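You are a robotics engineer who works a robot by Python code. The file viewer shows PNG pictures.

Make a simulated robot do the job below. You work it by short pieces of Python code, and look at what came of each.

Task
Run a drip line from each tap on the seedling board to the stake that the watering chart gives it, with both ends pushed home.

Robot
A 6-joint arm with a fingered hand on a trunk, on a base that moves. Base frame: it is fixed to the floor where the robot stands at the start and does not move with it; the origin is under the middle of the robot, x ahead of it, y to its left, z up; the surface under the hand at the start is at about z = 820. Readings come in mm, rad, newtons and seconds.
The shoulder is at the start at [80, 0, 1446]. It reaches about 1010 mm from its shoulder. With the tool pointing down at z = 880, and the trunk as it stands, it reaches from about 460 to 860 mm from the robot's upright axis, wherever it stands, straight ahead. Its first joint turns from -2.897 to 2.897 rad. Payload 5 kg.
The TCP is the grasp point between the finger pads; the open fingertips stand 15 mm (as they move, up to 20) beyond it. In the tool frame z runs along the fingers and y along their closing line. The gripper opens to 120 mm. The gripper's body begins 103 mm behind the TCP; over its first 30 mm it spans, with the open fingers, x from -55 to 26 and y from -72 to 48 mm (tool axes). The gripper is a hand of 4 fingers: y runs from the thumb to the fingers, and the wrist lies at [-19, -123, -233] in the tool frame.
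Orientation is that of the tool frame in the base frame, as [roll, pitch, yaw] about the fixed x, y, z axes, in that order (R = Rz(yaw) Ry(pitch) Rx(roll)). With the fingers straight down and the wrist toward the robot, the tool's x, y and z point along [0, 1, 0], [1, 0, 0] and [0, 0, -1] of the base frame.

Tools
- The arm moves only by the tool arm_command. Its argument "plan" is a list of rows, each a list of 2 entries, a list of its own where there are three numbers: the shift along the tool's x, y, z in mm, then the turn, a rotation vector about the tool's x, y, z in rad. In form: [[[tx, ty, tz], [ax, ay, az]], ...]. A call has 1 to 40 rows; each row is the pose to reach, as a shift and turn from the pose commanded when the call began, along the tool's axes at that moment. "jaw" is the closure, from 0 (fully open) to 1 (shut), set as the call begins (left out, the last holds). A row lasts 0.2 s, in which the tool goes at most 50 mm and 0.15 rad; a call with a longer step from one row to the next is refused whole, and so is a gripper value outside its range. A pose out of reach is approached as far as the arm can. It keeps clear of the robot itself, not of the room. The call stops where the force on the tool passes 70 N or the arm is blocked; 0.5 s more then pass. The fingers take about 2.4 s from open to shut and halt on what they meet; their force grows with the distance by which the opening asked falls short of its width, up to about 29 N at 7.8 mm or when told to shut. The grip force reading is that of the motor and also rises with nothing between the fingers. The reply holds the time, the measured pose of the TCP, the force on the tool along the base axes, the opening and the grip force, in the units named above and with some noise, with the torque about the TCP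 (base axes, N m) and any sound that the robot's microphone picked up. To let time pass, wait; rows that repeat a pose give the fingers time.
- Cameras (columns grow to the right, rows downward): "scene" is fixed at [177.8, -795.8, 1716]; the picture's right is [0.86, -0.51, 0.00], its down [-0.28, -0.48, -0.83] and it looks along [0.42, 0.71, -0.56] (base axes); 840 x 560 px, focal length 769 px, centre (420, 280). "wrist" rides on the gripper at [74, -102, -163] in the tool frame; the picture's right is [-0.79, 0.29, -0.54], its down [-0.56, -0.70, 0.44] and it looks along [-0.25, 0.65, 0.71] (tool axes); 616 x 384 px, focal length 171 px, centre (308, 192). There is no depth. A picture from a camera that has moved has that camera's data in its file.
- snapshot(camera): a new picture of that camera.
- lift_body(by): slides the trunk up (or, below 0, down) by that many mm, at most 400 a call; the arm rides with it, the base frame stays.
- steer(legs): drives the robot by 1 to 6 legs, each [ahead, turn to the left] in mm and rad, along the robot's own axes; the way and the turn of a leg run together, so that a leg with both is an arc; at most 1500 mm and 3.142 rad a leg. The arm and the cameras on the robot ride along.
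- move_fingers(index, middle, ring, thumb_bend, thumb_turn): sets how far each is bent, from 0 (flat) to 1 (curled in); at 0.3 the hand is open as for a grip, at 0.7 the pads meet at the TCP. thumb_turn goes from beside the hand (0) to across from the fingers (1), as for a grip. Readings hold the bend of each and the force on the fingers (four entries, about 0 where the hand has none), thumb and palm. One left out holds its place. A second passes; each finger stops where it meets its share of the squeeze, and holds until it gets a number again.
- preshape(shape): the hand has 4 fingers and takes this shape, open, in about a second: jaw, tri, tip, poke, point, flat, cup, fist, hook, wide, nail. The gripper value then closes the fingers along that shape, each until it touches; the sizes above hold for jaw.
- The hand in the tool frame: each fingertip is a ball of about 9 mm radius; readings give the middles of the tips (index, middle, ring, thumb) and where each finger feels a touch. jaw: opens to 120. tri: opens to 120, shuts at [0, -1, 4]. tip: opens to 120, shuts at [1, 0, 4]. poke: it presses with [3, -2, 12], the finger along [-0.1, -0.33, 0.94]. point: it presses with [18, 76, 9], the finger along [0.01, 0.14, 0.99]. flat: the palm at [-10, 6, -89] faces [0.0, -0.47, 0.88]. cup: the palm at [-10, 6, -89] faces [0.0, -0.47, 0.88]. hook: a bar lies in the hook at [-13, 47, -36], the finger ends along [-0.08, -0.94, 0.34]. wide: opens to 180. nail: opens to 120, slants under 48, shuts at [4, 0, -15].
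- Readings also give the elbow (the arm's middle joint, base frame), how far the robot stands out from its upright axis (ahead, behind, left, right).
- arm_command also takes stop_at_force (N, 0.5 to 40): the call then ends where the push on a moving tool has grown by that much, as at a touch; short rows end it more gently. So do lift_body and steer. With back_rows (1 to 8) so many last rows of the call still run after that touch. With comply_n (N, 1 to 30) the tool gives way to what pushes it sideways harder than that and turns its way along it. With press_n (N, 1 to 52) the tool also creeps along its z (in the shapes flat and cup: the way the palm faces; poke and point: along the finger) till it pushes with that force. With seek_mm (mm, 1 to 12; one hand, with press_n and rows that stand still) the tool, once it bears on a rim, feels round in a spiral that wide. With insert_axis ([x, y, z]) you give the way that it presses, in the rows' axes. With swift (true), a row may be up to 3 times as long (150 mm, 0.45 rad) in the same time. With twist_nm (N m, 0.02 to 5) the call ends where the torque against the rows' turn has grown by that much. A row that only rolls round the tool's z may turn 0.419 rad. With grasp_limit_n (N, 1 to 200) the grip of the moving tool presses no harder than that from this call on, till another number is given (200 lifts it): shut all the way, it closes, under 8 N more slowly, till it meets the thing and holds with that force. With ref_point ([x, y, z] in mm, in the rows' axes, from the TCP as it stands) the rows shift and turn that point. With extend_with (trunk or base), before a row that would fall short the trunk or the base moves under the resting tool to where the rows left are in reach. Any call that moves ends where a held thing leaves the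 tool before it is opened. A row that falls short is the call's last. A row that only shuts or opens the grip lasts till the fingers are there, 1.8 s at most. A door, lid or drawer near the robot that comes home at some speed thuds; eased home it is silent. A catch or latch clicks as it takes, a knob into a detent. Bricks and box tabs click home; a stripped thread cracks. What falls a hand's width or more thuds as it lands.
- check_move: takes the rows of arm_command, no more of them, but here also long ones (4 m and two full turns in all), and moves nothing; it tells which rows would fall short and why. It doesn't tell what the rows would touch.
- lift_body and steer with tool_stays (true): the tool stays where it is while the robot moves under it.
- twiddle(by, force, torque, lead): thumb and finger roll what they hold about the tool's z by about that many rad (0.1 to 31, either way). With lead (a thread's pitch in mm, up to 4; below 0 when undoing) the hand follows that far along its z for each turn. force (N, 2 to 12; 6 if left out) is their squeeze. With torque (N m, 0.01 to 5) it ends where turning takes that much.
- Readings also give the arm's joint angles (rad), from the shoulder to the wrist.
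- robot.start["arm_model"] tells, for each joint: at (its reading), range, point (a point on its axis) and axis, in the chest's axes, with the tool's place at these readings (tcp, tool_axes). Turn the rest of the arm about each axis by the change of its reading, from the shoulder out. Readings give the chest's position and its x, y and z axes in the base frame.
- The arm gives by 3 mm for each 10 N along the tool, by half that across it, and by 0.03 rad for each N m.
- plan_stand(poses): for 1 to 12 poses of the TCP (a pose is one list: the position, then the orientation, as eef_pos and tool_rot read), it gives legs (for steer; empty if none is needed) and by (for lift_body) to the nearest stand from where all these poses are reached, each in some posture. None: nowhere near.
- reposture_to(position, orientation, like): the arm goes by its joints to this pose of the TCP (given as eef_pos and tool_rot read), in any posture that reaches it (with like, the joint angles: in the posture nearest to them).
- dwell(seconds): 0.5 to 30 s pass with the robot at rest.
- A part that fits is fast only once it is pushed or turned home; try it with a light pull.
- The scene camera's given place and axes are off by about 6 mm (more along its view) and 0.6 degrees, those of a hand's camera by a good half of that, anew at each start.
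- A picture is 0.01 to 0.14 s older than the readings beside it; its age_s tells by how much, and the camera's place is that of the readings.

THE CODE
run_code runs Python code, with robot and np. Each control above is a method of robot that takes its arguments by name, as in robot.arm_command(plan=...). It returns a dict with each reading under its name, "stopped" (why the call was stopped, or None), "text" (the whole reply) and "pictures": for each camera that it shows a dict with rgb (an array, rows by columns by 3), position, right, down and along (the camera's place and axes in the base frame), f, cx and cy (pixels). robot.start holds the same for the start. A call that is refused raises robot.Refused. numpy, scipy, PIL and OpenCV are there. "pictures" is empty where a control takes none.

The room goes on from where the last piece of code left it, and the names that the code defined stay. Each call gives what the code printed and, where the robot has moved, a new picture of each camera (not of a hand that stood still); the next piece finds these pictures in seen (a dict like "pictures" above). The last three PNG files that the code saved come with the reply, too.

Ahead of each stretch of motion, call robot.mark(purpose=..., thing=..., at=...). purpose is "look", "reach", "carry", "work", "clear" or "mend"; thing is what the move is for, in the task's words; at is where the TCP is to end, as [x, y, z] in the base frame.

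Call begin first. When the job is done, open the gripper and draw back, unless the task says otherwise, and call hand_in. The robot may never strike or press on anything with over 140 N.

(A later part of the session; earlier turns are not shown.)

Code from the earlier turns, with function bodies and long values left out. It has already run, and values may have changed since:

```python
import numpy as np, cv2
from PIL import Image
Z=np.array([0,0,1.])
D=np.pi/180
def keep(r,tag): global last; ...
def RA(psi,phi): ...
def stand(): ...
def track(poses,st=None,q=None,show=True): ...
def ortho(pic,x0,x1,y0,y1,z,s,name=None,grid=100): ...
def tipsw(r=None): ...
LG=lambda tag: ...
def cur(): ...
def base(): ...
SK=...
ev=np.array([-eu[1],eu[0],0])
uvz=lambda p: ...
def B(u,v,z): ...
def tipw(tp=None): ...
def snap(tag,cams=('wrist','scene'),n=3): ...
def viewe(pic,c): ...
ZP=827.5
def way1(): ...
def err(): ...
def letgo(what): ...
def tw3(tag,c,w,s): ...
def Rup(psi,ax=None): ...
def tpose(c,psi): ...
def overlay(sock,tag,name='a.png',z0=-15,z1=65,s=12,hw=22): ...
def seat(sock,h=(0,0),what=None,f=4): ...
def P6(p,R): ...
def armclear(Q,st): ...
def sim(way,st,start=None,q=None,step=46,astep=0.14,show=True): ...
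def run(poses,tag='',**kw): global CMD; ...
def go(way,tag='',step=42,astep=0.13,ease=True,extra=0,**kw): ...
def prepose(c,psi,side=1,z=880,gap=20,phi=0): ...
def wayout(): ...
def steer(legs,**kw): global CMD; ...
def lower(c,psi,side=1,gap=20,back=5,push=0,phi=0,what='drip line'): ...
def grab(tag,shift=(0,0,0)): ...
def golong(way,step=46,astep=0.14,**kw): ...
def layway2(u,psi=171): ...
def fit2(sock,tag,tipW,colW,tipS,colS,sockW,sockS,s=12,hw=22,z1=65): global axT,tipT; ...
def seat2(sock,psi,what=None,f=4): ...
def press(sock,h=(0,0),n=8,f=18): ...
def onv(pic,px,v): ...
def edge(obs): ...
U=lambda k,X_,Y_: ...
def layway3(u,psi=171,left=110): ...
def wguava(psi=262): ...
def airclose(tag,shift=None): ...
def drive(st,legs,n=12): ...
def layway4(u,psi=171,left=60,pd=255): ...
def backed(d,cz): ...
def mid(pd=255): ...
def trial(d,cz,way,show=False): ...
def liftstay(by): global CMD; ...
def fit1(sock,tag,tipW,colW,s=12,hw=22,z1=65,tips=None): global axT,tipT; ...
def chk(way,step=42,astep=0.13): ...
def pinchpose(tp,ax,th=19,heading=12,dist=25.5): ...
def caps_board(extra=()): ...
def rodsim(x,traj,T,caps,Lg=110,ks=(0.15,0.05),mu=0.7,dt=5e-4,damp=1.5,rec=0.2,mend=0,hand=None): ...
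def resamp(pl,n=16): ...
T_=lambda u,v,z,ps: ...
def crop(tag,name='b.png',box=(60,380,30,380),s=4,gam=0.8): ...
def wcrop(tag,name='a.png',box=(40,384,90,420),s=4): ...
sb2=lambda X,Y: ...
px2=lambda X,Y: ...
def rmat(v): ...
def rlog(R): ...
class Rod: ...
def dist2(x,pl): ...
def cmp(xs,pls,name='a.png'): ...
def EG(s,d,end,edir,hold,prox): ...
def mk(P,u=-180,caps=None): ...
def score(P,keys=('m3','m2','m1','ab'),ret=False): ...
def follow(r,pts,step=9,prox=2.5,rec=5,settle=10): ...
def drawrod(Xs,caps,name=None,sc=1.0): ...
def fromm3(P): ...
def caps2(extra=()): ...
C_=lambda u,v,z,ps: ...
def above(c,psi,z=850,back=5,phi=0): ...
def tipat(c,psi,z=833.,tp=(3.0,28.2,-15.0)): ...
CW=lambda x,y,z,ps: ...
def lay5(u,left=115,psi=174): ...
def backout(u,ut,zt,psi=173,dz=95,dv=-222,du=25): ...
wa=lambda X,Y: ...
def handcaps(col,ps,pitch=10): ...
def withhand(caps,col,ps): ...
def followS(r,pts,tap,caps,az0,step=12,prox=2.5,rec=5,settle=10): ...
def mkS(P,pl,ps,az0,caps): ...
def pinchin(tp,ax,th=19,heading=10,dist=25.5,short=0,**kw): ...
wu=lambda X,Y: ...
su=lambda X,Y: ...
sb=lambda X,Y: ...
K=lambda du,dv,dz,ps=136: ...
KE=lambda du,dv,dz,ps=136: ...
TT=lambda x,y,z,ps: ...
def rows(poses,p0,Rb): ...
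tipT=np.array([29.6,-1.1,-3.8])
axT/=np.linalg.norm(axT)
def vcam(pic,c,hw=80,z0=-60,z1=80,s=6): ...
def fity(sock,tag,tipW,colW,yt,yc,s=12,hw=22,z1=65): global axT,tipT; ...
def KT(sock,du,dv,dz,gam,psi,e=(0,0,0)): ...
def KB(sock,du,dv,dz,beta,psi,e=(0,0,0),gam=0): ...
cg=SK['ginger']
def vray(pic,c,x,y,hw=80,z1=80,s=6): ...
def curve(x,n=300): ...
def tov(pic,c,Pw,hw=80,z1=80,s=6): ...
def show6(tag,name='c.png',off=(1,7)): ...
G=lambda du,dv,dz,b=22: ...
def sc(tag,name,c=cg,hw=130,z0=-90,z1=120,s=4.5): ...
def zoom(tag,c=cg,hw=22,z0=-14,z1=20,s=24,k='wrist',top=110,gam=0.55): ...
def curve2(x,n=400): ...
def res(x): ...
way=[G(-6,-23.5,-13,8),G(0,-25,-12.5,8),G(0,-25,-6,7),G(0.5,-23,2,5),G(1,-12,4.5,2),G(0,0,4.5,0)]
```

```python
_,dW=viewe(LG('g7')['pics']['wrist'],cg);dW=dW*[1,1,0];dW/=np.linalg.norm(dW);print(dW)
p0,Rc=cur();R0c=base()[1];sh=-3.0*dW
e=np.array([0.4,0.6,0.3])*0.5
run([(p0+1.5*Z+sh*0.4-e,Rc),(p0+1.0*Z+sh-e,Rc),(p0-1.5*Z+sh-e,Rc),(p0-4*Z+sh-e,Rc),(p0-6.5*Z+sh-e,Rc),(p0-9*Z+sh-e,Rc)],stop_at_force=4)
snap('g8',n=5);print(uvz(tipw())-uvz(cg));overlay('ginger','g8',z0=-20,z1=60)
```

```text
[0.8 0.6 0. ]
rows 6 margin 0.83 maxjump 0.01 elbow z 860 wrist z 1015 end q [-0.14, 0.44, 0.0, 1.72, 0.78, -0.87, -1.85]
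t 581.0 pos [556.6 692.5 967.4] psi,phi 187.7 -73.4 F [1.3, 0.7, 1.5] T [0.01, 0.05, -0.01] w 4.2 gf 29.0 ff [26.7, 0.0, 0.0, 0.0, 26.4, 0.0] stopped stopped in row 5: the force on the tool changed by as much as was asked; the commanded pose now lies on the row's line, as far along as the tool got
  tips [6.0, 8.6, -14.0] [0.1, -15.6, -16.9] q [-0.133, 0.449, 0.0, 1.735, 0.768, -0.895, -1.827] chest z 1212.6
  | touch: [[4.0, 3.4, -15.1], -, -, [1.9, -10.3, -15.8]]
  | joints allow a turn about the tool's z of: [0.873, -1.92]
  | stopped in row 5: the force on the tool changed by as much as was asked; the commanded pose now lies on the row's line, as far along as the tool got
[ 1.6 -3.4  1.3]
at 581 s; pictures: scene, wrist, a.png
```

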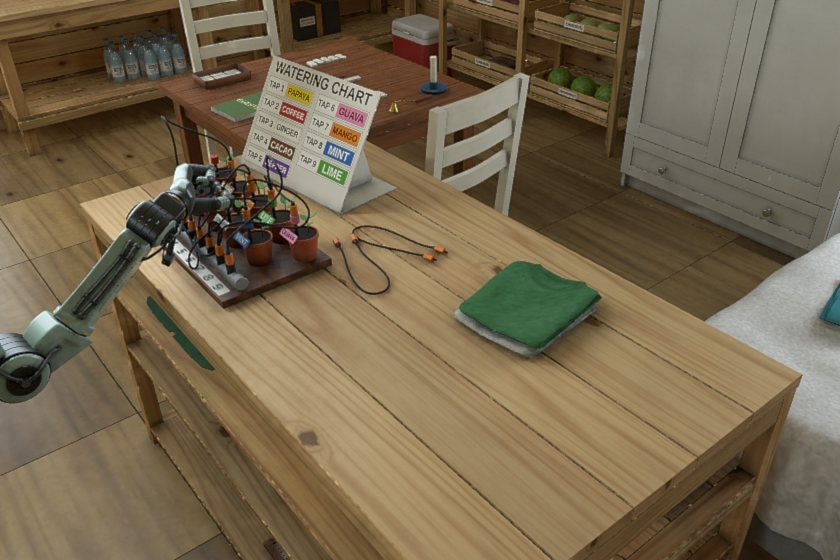

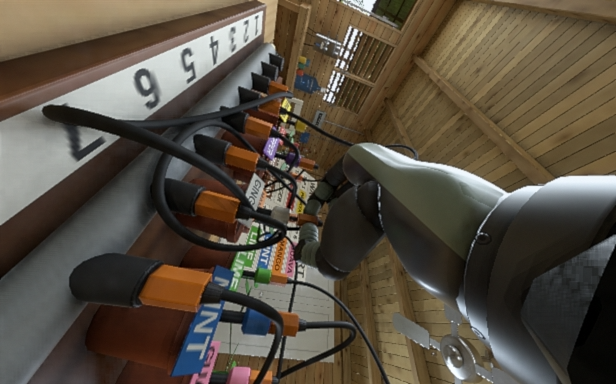

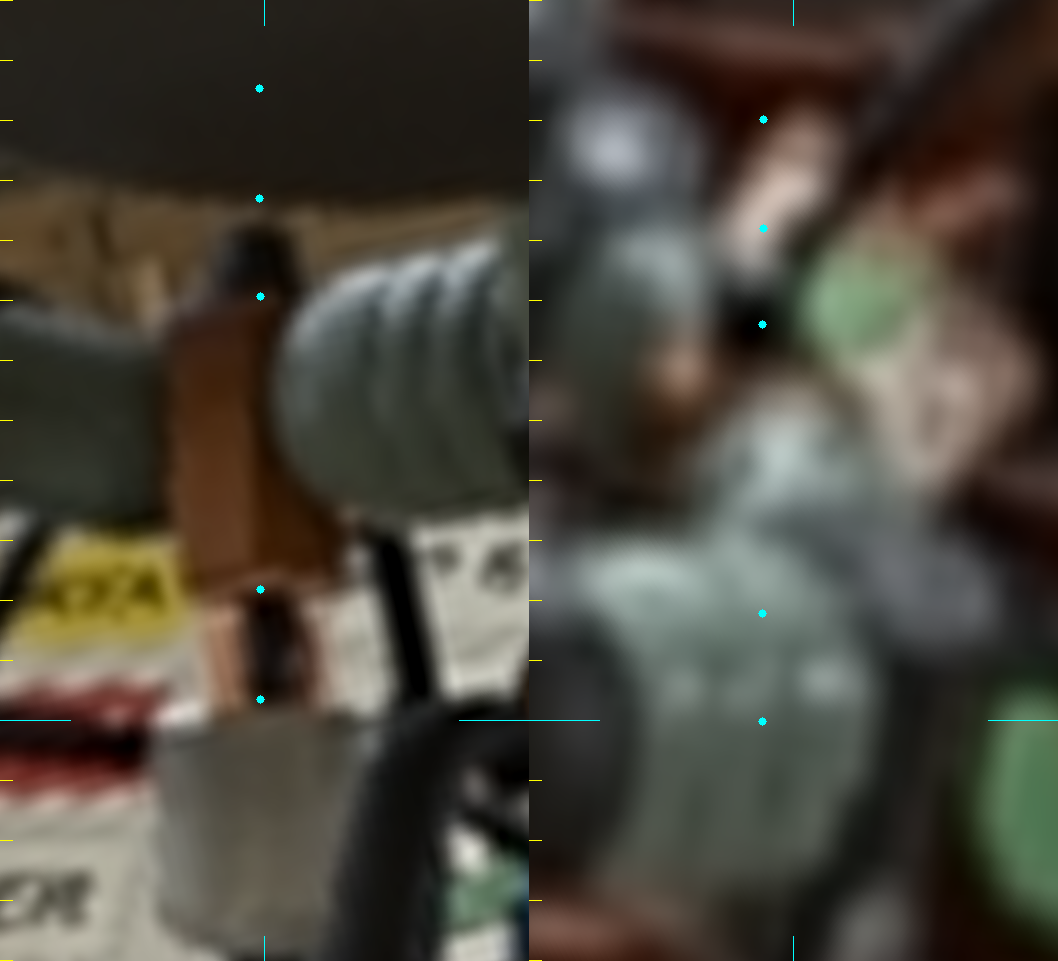

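```python
r=robot.dwell(seconds=1);print(r['text'])
snap('g8b',n=8)
Image.fromarray(zoom('g8b',cg,22,-14,20,24,'wrist',170,0.7)).save('a.png');crop('g8b','b.png',box=(140,290,120,300),s=6)
wcrop('g8b','c.png',box=(60,384,20,400),s=3)
```

```text
time_s: 582.0
eef_pos: [556.6, 692.6, 967.4]
tool_rot: [2.495, 1.206, 2.662]
ft_force: [-0.1, -0.8, 2.3]
mean force: [0.23, 0.01, 1.73]
torque: [-0.03, 0.01, 0.0]
grip_width: 4.2
gripper_force: 29.5
shape: nail
bend: [0.75, 1.0, 1.0, 0.48, 1.0]
finger forces: [26.7, 0.0, 0.0, 0.1, 26.6, 0.0]
fingertips: [[6.0, 8.6, -14.0], [-10.7, -3.3, -69.0], [-32.7, -4.4, -77.1], [0.1, -15.6, -16.9]]
touch: [[3.9, 3.4, -14.7], -, -, [2.6, -11.3, -16.3]]
joint angles: [-0.133, 0.449, 0.0, 1.735, 0.768, -0.895, -1.827]
elbow: [68.1, 450.4, 860.8]
trunk travel left (down, up): [-491.0, 349.0]
robot x, y, heading: [-213.1, 390.4, 0.125]
stands out: [801.0, 296.0, 338.0, 338.0]
chest position: [-214.3, 388.2, 1212.6]
chest axes: [[0.9926, 0.1214, 0.0001], [-0.1214, 0.9926, 0.0], [-0.0001, 0.0, 1.0]]
at 582 s; pictures: scene, wrist, a.png, b.png, c.png
```

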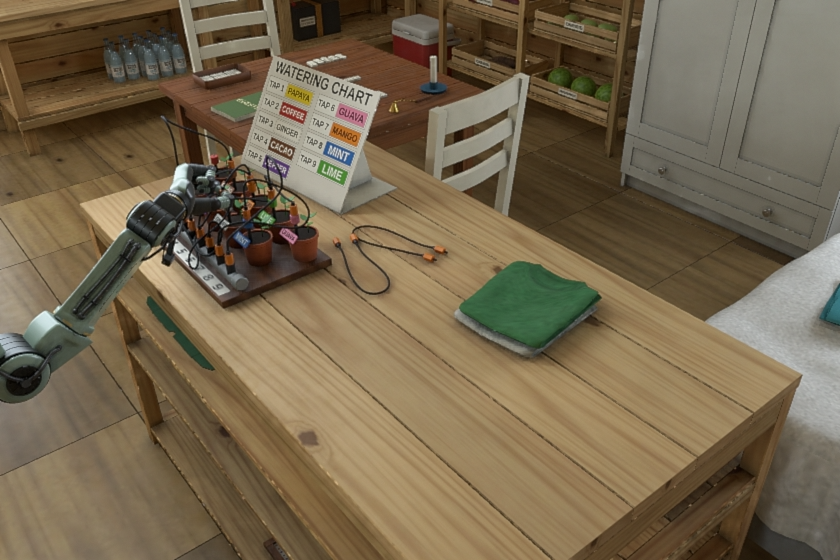

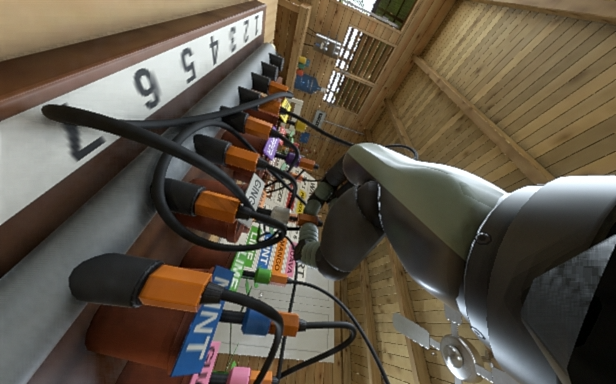

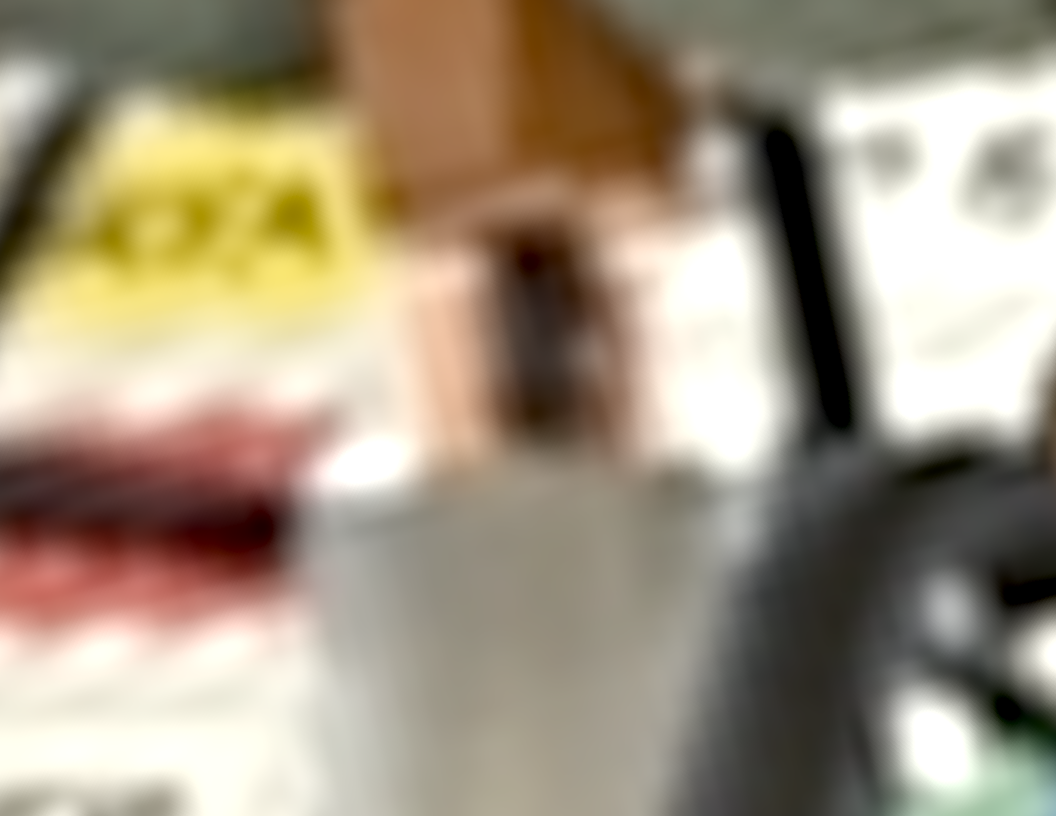

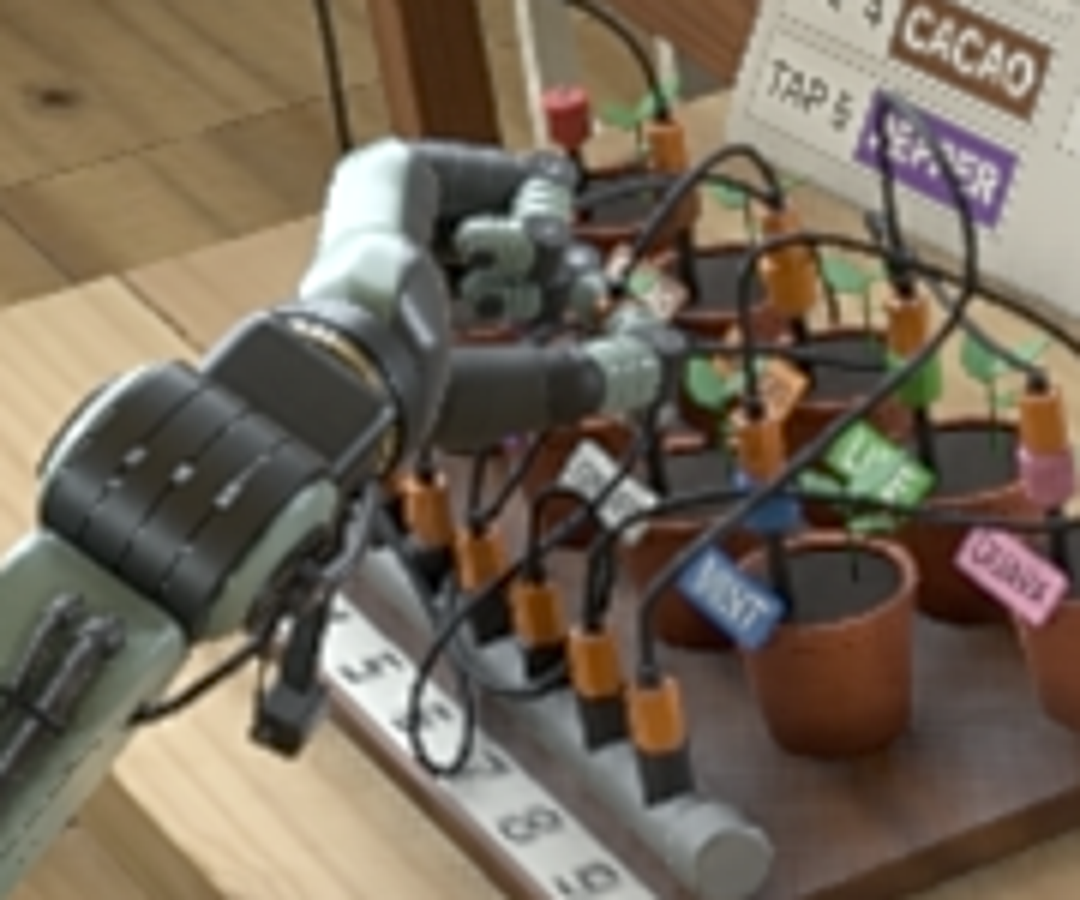

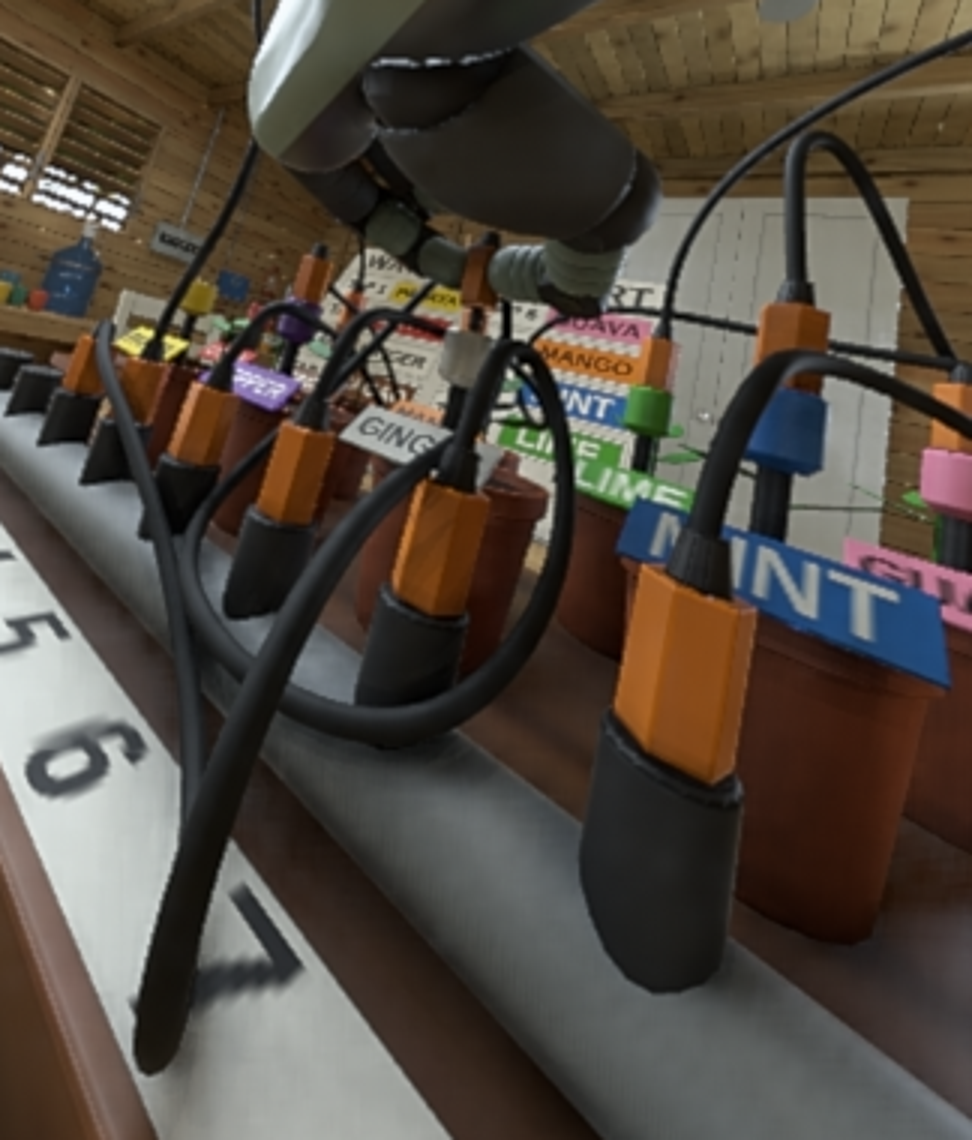

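```python
colT=tipT-39*axT;o=np.array([74,-102,-163.]);d=(tipT-o)/np.linalg.norm(tipT-o)
tipT=tipT-2.7*d;axT=(tipT-colT)/np.linalg.norm(tipT-colT);tipT=tipT+1.2*axT
print(tipT,'pitch %.1f side %.1f'%(np.arctan2(axT[2],axT[0])/D,np.arcsin(axT[1])/D),uvz(tipw())-uvz(cg))
e=np.array([0.3,0.0,0.3])
way=[G(1.8,-3.5,2.2,1.5),G(0,0,2,0),G(0,0,-8,0)]
go(way,step=2.6,astep=0.04,ease=False,stop_at_force=4)
snap('g9',n=5);print(uvz(tipw())-uvz(cg));overlay('ginger','g9',z0=-20,z1=60)
```

```text
[ 25.7  -9.8 -10. ] pitch 13.4 side -14.4 [ 2.9 -5.7 -0.3]
rows 7 margin 0.83 maxjump 0.05 elbow z 857 wrist z 1001 end q [-0.14, 0.42, 0.0, 1.7, 0.85, -0.78, -1.93]
t 584.0 pos [560.1 696.  965.6] psi,phi 188.2 -77.0 F [0.4, 0.1, 1.2] T [0.01, -0.04, -0.01] w 4.2 gf 29.1 ff [27.0, 0.0, 0.0, 0.0, 26.9, 0.0] stopped stopped in row 7: the force on the tool changed by as much as was asked; the commanded pose now lies on the row's line, as far along as the tool got
  tips [6.0, 8.6, -14.0] [0.1, -15.6, -16.9] q [-0.136, 0.426, 0.0, 1.705, 0.845, -0.798, -1.916] chest z 1212.6
  | touch: [[3.6, 4.1, -15.0], -, -, [2.4, -10.0, -15.7]]
  | joints allow a turn about the tool's z of: [0.698, -1.92]
  | stopped in row 7: the force on the tool changed by as much as was asked; the commanded pose now lies on the row's line, as far along as the tool got
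[ 1.2 -0.3 -4.4]
at 584 s; pictures: scene, wrist, a.png
```

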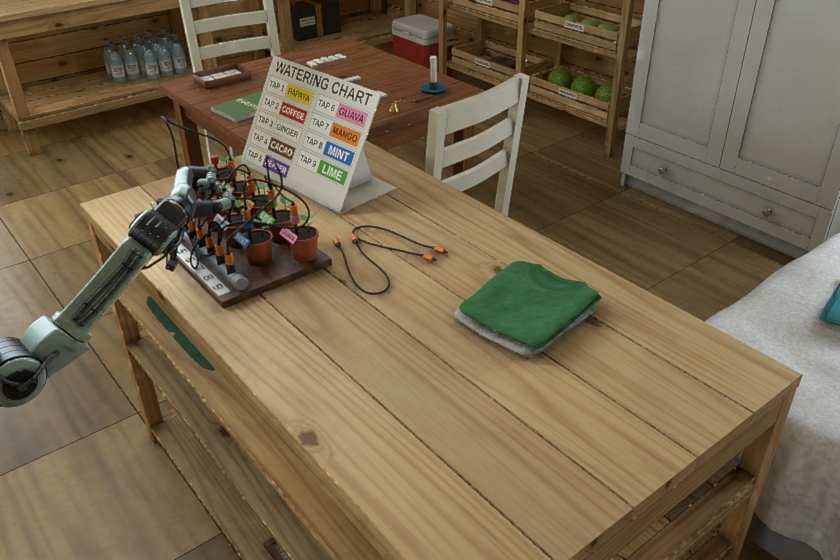

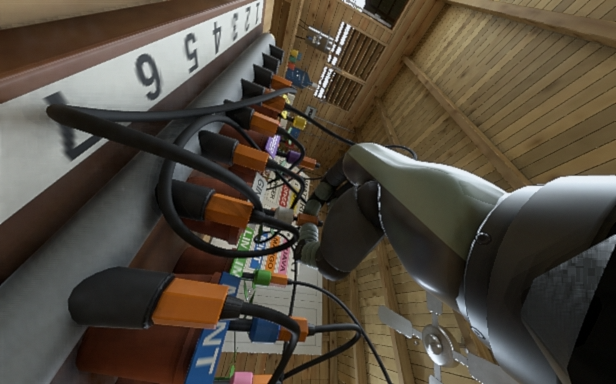

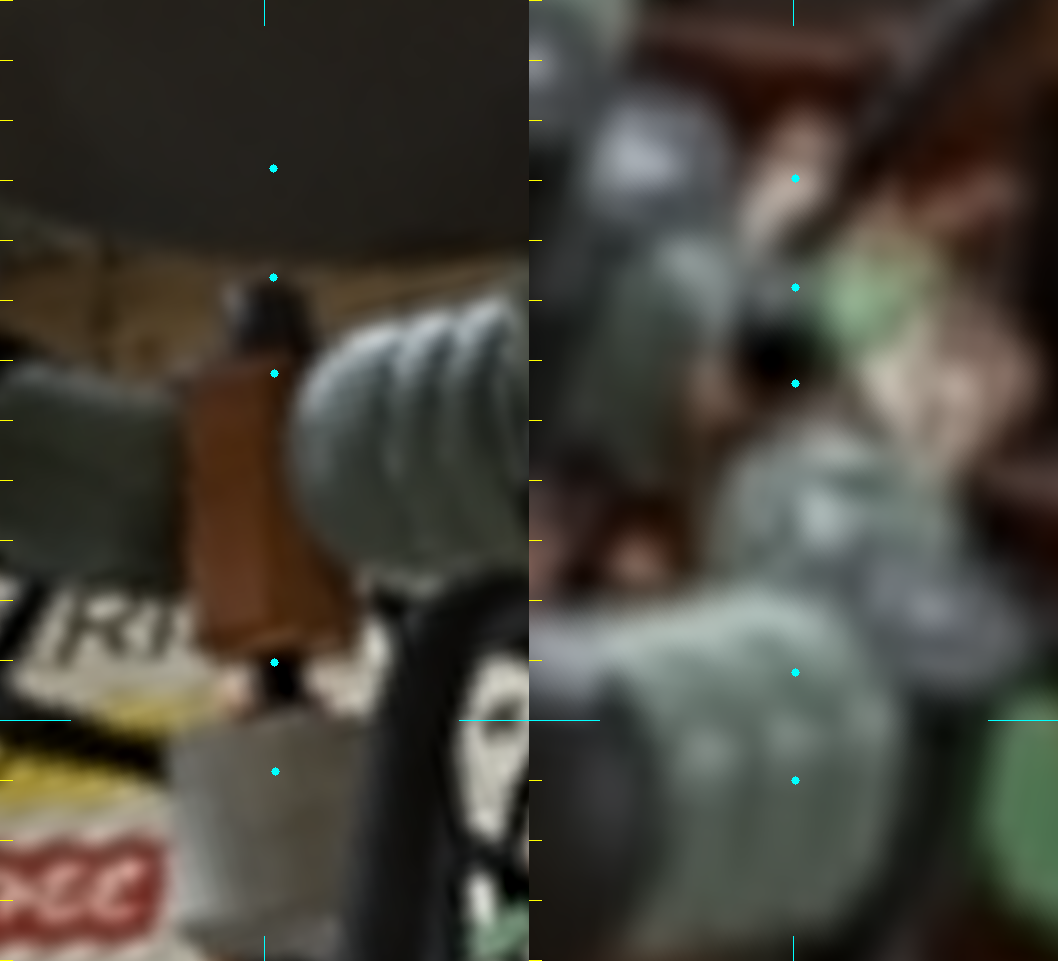

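```python
robot.mark(purpose='work',thing='drip line 3 into the ginger stake',at=[float(v) for v in cur()[0]-6*Z])
ok=press('ginger',h=(0.3,-0.6),n=8,f=19)
snap('g10',n=5);overlay('ginger','g10',z0=-20,z1=60)
```

```text
rows 8 margin 0.86 maxjump 0.01 elbow z 858 wrist z 1005 end q [-0.13, 0.43, 0.0, 1.7, 0.85, -0.8, -1.92]
t 585.9 pos [559.4 694.1 958. ] psi,phi 188.2 -77.5 F [1.4, 3.2, 17.8] T [0.03, 0.28, -0.03] w 3.9 gf 28.9 ff [27.3, 0.0, 0.0, 0.0, 24.5, 0.0] stopped None
  tips [4.7, 8.5, -14.1] [-1.1, -14.8, -17.9] q [-0.136, 0.415, 0.0, 1.686, 0.876, -0.768, -1.955] chest z 1211.1
  | mean force: [0.47, 2.15, 13.34]
  | touch: [[5.0, 3.6, -15.8], -, -, [0.5, -8.7, -16.9]]
  | joints allow a turn about the tool's z of: [0.698, -1.92]
  | heard: snap
tip rel [ -1.4  -2.1 -11.2] SNAP
at 586 s; pictures: scene, wrist, a.png
```

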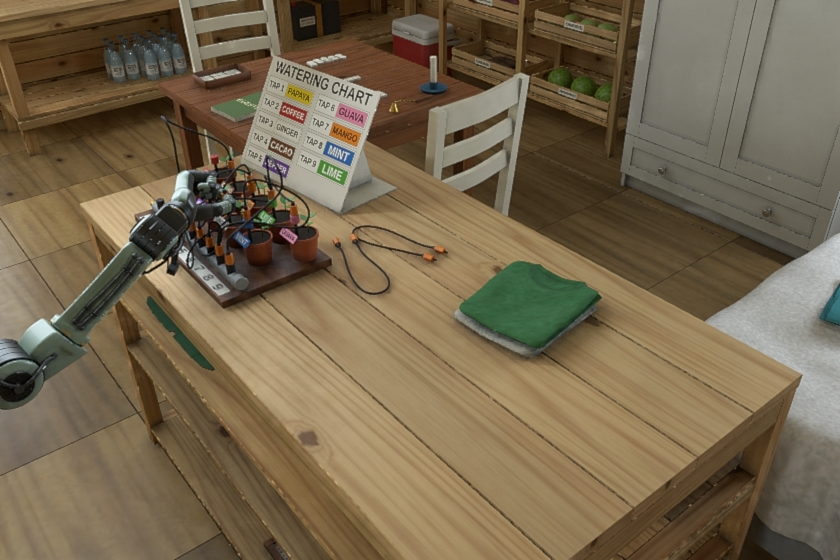

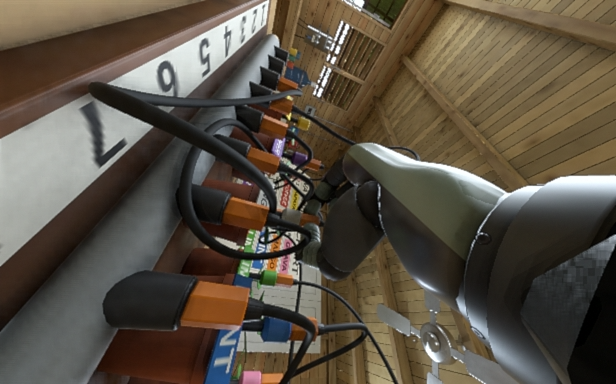

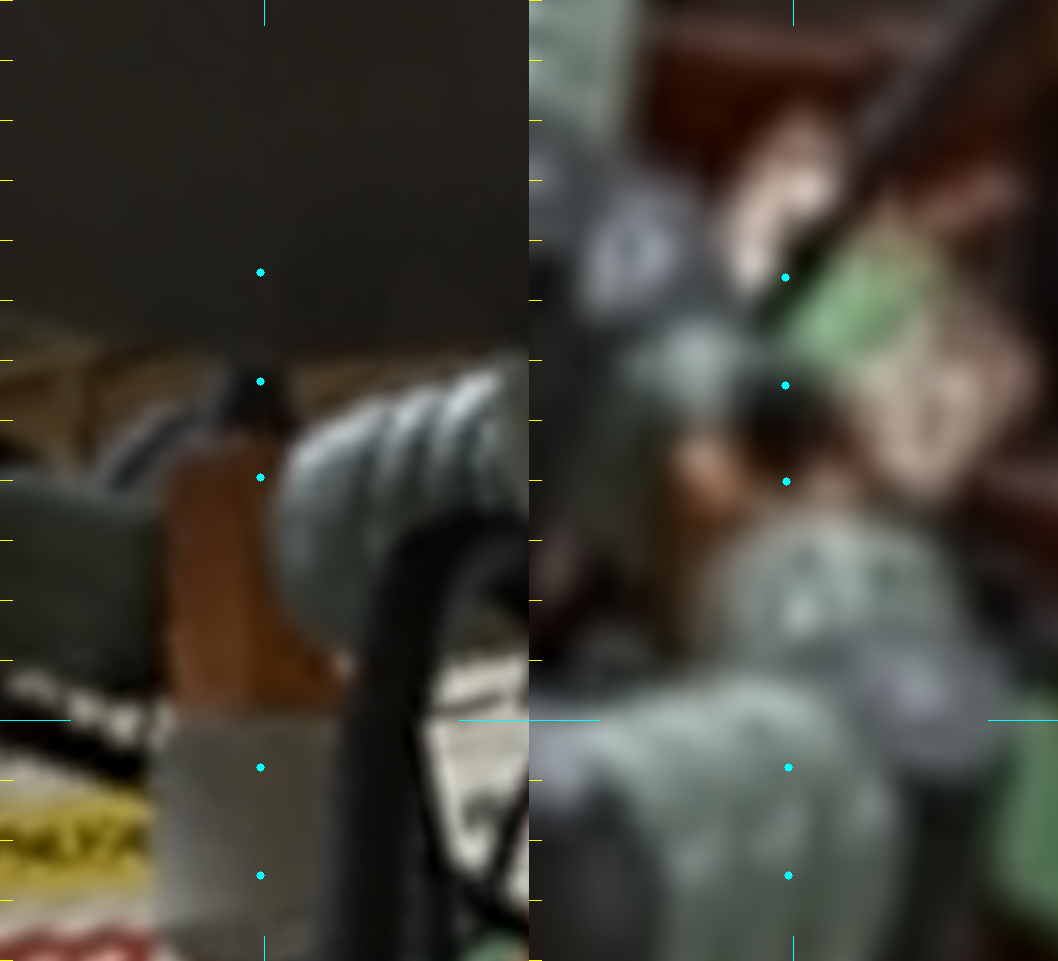

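```python
tpI=np.array([4.2,23.1,-14.8])
def IX(x,y,z,psi,phi=-20):
    R=RA(psi,phi);return np.array([x,y,z])-R@tpI,R
s=stand();print(s)
q_=np.array([0.3,0.9,0,1.3,0.5,-1.4,-1.5])
for fw in (140,180,220):
    st=backed(-fw,s[3]);print('forward',fw)
    for nm,ps in (('L start',IX(745,392,828,170)),('L end',IX(755,40,828,175)),('R start',IX(818,575,828,178)),('R mid',IX(700,420,828,160)),('R end',IX(500,100,828,150)),('pick',above((740,265),88,815))):
        print('  ',nm,end=' ');track([ps],st,q_)
p,R_=IX(818,575,828,178)
for nm,qq in(('cam',[74,-102,-163]),('thumb knuckle',[3,-48,-25]),('index knuckle',[7,55,-40]),('wrist',[-19,-123,-233]),('thumb tip',[2.7,-23.9,-17.1])): print(nm,np.round(p+R_@qq),np.round(uvz(p+R_@qq)))
```

```text
(-216.1, 387.7, np.float64(0.12170063844776635), 1211.1)
forward 140
   L start rows 1 margin 0.48 maxjump 0.38 elbow z 992 wrist z 1041 end q [0.35, 0.91, 0.0, 0.92, 0.66, -1.53, -1.67]
   L end out of reach at row 0 [762.   16.2 815.5]
   R start out of reach at row 0 [826.2 551.6 815.5]
   R mid rows 1 margin 0.42 maxjump 0.21 elbow z 922 wrist z 1041 end q [0.31, 0.69, 0.0, 1.35, 0.58, -1.58, -1.38]
   R end rows 1 margin 0.09 maxjump 0.65 elbow z 891 wrist z 1041 end q [0.95, 0.58, 0.0, 1.56, 0.77, -1.91, -1.64]
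   pick rows 1 margin 0.65 maxjump 1.28 elbow z 948 wrist z 1048 end q [0.4, 0.78, 0.0, 1.21, 0.15, -1.35, -0.22]
forward 180
   L start rows 1 margin 0.37 maxjump 0.24 elbow z 952 wrist z 1041 end q [0.37, 0.79, 0.0, 1.16, 0.67, -1.64, -1.61]
   L end out of reach at row 0 [762.   16.2 815.5]
   R start rows 1 margin 0.54 maxjump 0.73 elbow z 1052 wrist z 1041 end q [0.11, 1.08, 0.0, 0.57, 0.65, -1.33, -1.69]
   R mid rows 1 margin 0.35 maxjump 0.30 elbow z 897 wrist z 1041 end q [0.33, 0.6, 0.0, 1.52, 0.59, -1.66, -1.35]
   R end rows 1 margin 0.03 maxjump 0.71 elbow z 879 wrist z 1041 end q [1.01, 0.53, 0.0, 1.65, 0.8, -1.98, -1.65]
   pick rows 1 margin 0.56 maxjump 1.27 elbow z 919 wrist z 1048 end q [0.42, 0.68, 0.0, 1.39, 0.16, -1.44, -0.23]
forward 220
   L start rows 1 margin 0.28 maxjump 0.32 elbow z 922 wrist z 1041 end q [0.4, 0.69, 0.0, 1.35, 0.69, -1.72, -1.57]
   L end out of reach at row 0 [762.   16.2 815.5]
   R start rows 1 margin 0.52 maxjump 0.35 elbow z 986 wrist z 1041 end q [0.11, 0.89, 0.0, 0.95, 0.63, -1.49, -1.58]
   R mid rows 1 margin 0.28 maxjump 0.39 elbow z 876 wrist z 1041 end q [0.35, 0.51, 0.0, 1.67, 0.61, -1.73, -1.33]
   R end rows 1 margin -0.03 maxjump 0.78 elbow z 869 wrist z 1041 end q [1.08, 0.48, 0.0, 1.73, 0.83, -2.04, -1.66]
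   pick rows 1 margin 0.49 maxjump 1.25 elbow z 896 wrist z 1048 end q [0.45, 0.6, 0.0, 1.55, 0.18, -1.52, -0.25]
cam [697. 454. 943.] [122. 186. 943.]
thumb knuckle [813. 504. 838.] [ 89. 308. 838.]
index knuckle [808. 607. 851.] [-14. 317. 851.]
wrist [ 760.  431. 1041.] [ 154.  245. 1041.]
thumb tip [817. 528. 831.] [ 66. 315. 831.]
at 586 s; pictures: none, as the robot has not moved
```

```python
st=backed(-200,s[3])
p,R=cur()
# way out from the ginger stake
out=[(p-28*R[:,2]+6*Z,R),(B(-128,-25,1010),RA(184,-74)),(B(-110,-120,1030),RA(180,-70)),(B(30,-150,1010),RA(176,-60)),(np.array([470,380,950.]),RA(172,-40)),IX(535,368,890,170,-26)]
t=sim(out,s);chk(out)
for w in out: print([np.round(uvz(w[0]+w[1]@qq)).tolist() for qq in([74,-102,-163],[3,-48,-25],[7,55,-40],[10,-75,-90])])
h=np.array([np.cos(s[2]),np.sin(s[2]),0])*200
a=(out[-1][0]+h,out[-1][1]);print(a[0]+a[1]@tpI)
wL=[IX(743,402,850,168),IX(743,400,828,168),IX(742,300,828,155),IX(740,170,828,135),IX(738,50,828,118)]
tL=sim(wL,st,start=a,q=t['q'])
wR=[IX(738,75,860,120),IX(770,300,900,150),IX(830,560,870,178),IX(835,585,828,180),IX(780,535,828,176),IX(700,425,828,165),IX(595,275,828,155,-28),IX(490,110,828,148,-38)]
tR=sim(wR,st,start=wL[-1],q=tL['q'])
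wP=[IX(503,130,865,145,-36),(np.array([620,200,900.]),RA(115,-15)),above((740,270),88,866)]
tP=sim(wP,st,start=wR[-1],q=tR['q'])
```

```text
rows 16 margin 0.00 maxjump 0.21 elbow z 828 wrist z 1003 end q [0.39, 0.72, 0.0, 1.48, 0.7, -1.76, -1.53]
   clearance 93 [   2. -161. 1003.]
every row is in reach
fingertips at the last pose, as now bent (base frame): [[533.0, 352.0, 881.0], [521.0, 342.0, 937.0], [537.0, 338.0, 954.0], [532.0, 328.0, 887.0]]
[[-45.0, -118.0, 908.0], [-88.0, 32.0, 959.0], [-188.0, 16.0, 984.0], [-60.0, -33.0, 959.0]]
[[-39.0, -209.0, 984.0], [-82.0, -53.0, 1014.0], [-186.0, -61.0, 1014.0], [-59.0, -119.0, 1025.0]]
[[-34.0, -311.0, 1016.0], [-66.0, -151.0, 1036.0], [-170.0, -152.0, 1037.0], [-48.0, -218.0, 1051.0]]
[[93.0, -345.0, 1027.0], [72.0, -183.0, 1020.0], [-32.0, -176.0, 1024.0], [86.0, -247.0, 1046.0]]
[[218.0, -233.0, 1027.0], [205.0, -80.0, 967.0], [103.0, -64.0, 976.0], [218.0, -133.0, 1013.0]]
[[264.0, -147.0, 993.0], [251.0, -12.0, 900.0], [150.0, 10.0, 911.0], [266.0, -53.0, 955.0]]
[733.5 392.3 890. ]
rows 11 margin 0.26 maxjump 0.09 elbow z 927 wrist z 1041 end q [0.77, 0.81, 0.0, 1.11, 0.46, -1.36, -1.22]
   clearance 55 [ 179. -173.  930.]
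rows 27 margin 0.20 maxjump 0.28 elbow z 834 wrist z 1014 end q [1.1, 0.31, 0.0, 1.93, 0.88, -1.8, -1.81]
   clearance 25 [ 122.  -47. 1015.]
rows 11 margin 0.13 maxjump 0.20 elbow z 838 wrist z 1037 end q [0.43, 0.69, 0.0, 1.53, 0.16, -1.6, -0.21]
   clearance 54 [ 194. -191.  919.]
at 586 s; pictures: scene, wrist
```

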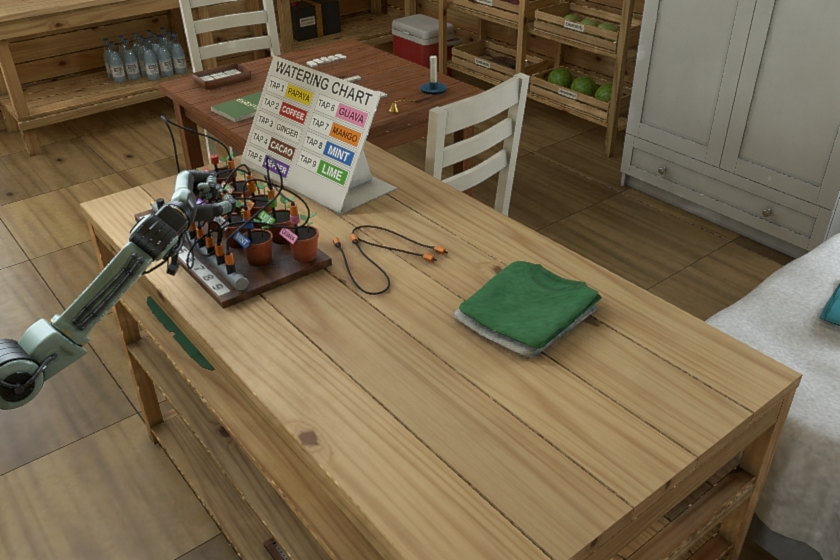

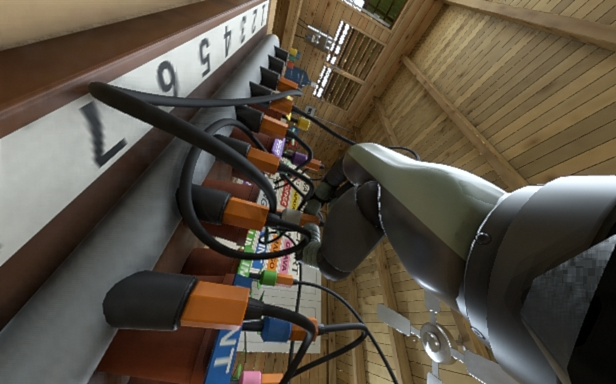

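```python
out=[(p-28*R[:,2]+6*Z,R),(B(-126,-20,1008),RA(184,-76)),(B(-85,-72,1015),RA(180,-75)),(B(35,-75,990),RA(176,-64)),(np.array([510,405,935.]),RA(172,-42)),IX(535,368,885,170,-28)]
t=sim(out,s);print(np.round(t['Q'][::2],2));r=chk(out)
if t['margin']>0.1 and 'every row' in r['text']:
    letgo('drip line 3 at the ginger stake')
    p,R=cur();out[0]=(p-28*R[:,2]+6*Z,R)
    robot.mark(purpose='reach',thing='drip line for tap 2',at=[743.,400.,828.])
    go(out,step=42)
    snap('o3');crop('o3','a.png',box=(70,340,80,460),s=3)
```

```text
rows 14 margin 0.19 maxjump 0.18 elbow z 825 wrist z 1003 end q [0.4, 0.69, 0.0, 1.5, 0.7, -1.73, -1.55]
   clearance 92 [   2. -160. 1003.]
[[-0.1  0.4  0.   1.8  0.8 -0.8 -1.9]
 [-0.2  0.3  0.   2.1  0.5 -1.1 -1.7]
 [-0.2  0.2  0.   2.3  0.4 -1.3 -1.6]
 [ 0.   0.3  0.   2.4  0.5 -1.4 -1.6]
 [ 0.2  0.4  0.   2.2  0.6 -1.6 -1.6]
 [ 0.3  0.5  0.   1.9  0.7 -1.7 -1.5]
 [ 0.4  0.7  0.   1.6  0.7 -1.7 -1.5]]
every row is in reach
fingertips at the last pose, as now bent (base frame): [[532.0, 352.0, 876.0], [519.0, 343.0, 932.0], [534.0, 338.0, 949.0], [532.0, 328.0, 882.0]]
t 586.8 pos [560.1 694.2 959.1] psi,phi 188.1 -77.0 F [-1.5, 1.8, 3.3] T [0.04, 0.06, -0.01] w 4.0 gf 29.9 ff [28.6, 0.1, 0.0, 0.0, 27.6, 0.0] stopped None
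  tips [6.0, 8.5, -14.0] [-1.5, -15.8, -17.9] q [-0.134, 0.419, 0.0, 1.693, 0.862, -0.784, -1.937] chest z 1211.0
  | mean force: [-0.55, 1.46, 8.44]
  | touch: [[4.5, 3.8, -15.5], -, -, [1.3, -9.1, -15.5]]
  | joints allow a turn about the tool's z of: [0.698, -1.92]
t 587.9 pos [560.4 693.5 955. ] psi,phi 188.2 -77.0 F [0.2, 0.4, -0.8] T [0.01, 0.0, -0.01] w 27.6 gf 0.0 ff [0.1, 0.1, 0.1, 0.0, 0.0, 0.0] stopped None
  tips [4.5, 22.9, -15.7] [3.0, -23.9, -17.5] q [-0.134, 0.419, 0.0, 1.689, 0.866, -0.782, -1.946] chest z 1212.6
  | mean force: [-0.43, 0.14, 1.35]
  | joints allow a turn about the tool's z of: [0.698, -1.92]
rows 15 margin 0.19 maxjump 0.17 elbow z 825 wrist z 1004 end q [0.4, 0.69, 0.0, 1.51, 0.7, -1.73, -1.56]
t 591.4 pos [541.7 346.4 874.7] psi,phi 170.0 -28.2 F [-0.6, -0.8, 0.1] T [0.02, 0.01, 0.0] w 27.1 gf 0.0 ff [0.0, 0.0, 0.0, 0.0, 0.0, 0.1] stopped None
  tips [4.5, 22.9, -15.7] [1.9, -24.0, -17.1] q [0.394, 0.688, 0.0, 1.511, 0.702, -1.728, -1.55] chest z 1212.6
  | joints allow a turn about the tool's z of: [3.491, -0.524]
  err [0.2 3.  0.8] [-0.  -0.2  0. ]
at 591 s; pictures: scene, wrist, a.png
```

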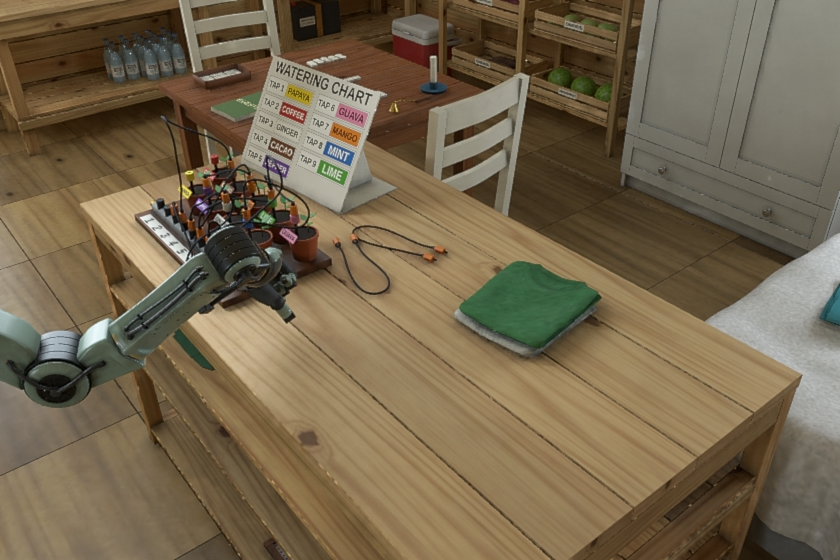

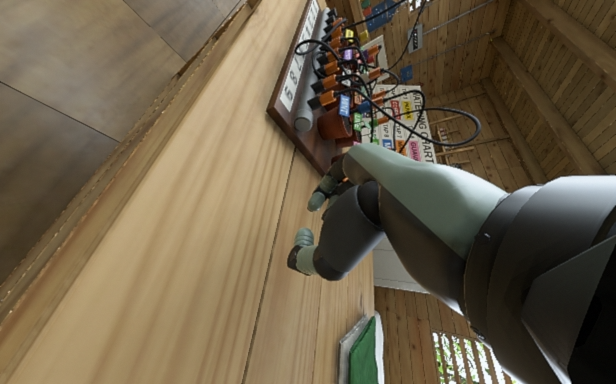

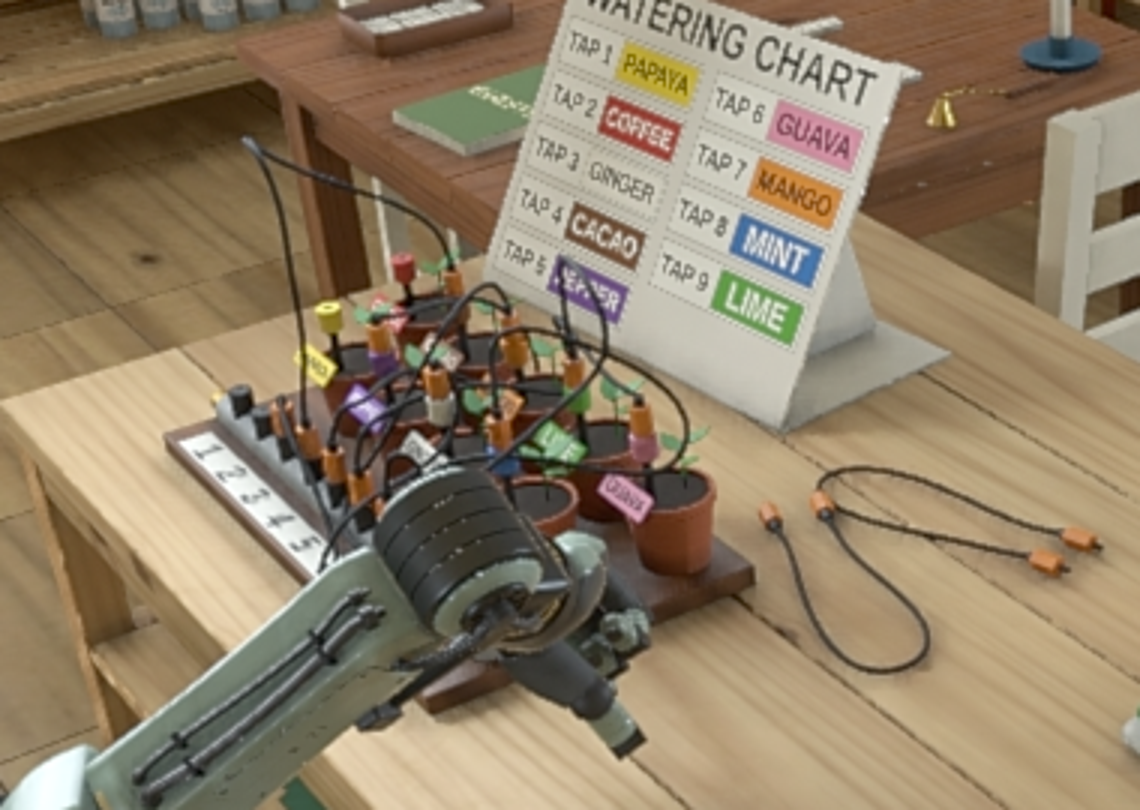

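```python
print(armclear([np.array(last['joint angles'])],backed(-200,stand()[3])))
robot.mark(purpose='reach',thing='drip line for tap 2',at=[743.,400.,828.])
r=steer([[200,0]])
snap('fw');S=LG('fw')['pics']['scene'];print(tipsw()[[0,3]])
ortho(S,640,980,300,680,ZP-6,2.8,'a.png',grid=20)
```

```text
(np.float64(51.746838596513385), array([ 180., -181.,  923.]))
t 592.9 pos [742.4 372.3 872. ] psi,phi 170.0 -28.1 F [0.4, -0.3, -0.4] T [0.02, 0.04, 0.02] w 27.1 gf 0.0 ff [0.1, 0.1, 0.0, 0.0, 0.0, 0.0] stopped None
  tips [4.5, 22.9, -15.7] [1.9, -24.0, -17.1] q [0.393, 0.686, 0.0, 1.513, 0.698, -1.728, -1.548] chest z 1211.9
[-13.0, 414.7, 0.123] [-13.9, 413.7, 1211.9] [788.0, 296.0, 338.0, 338.0]
[[734.8 397.  884.8]
 [728.3 350.5 887.4]]
at 593 s; pictures: scene, wrist, a.png
```

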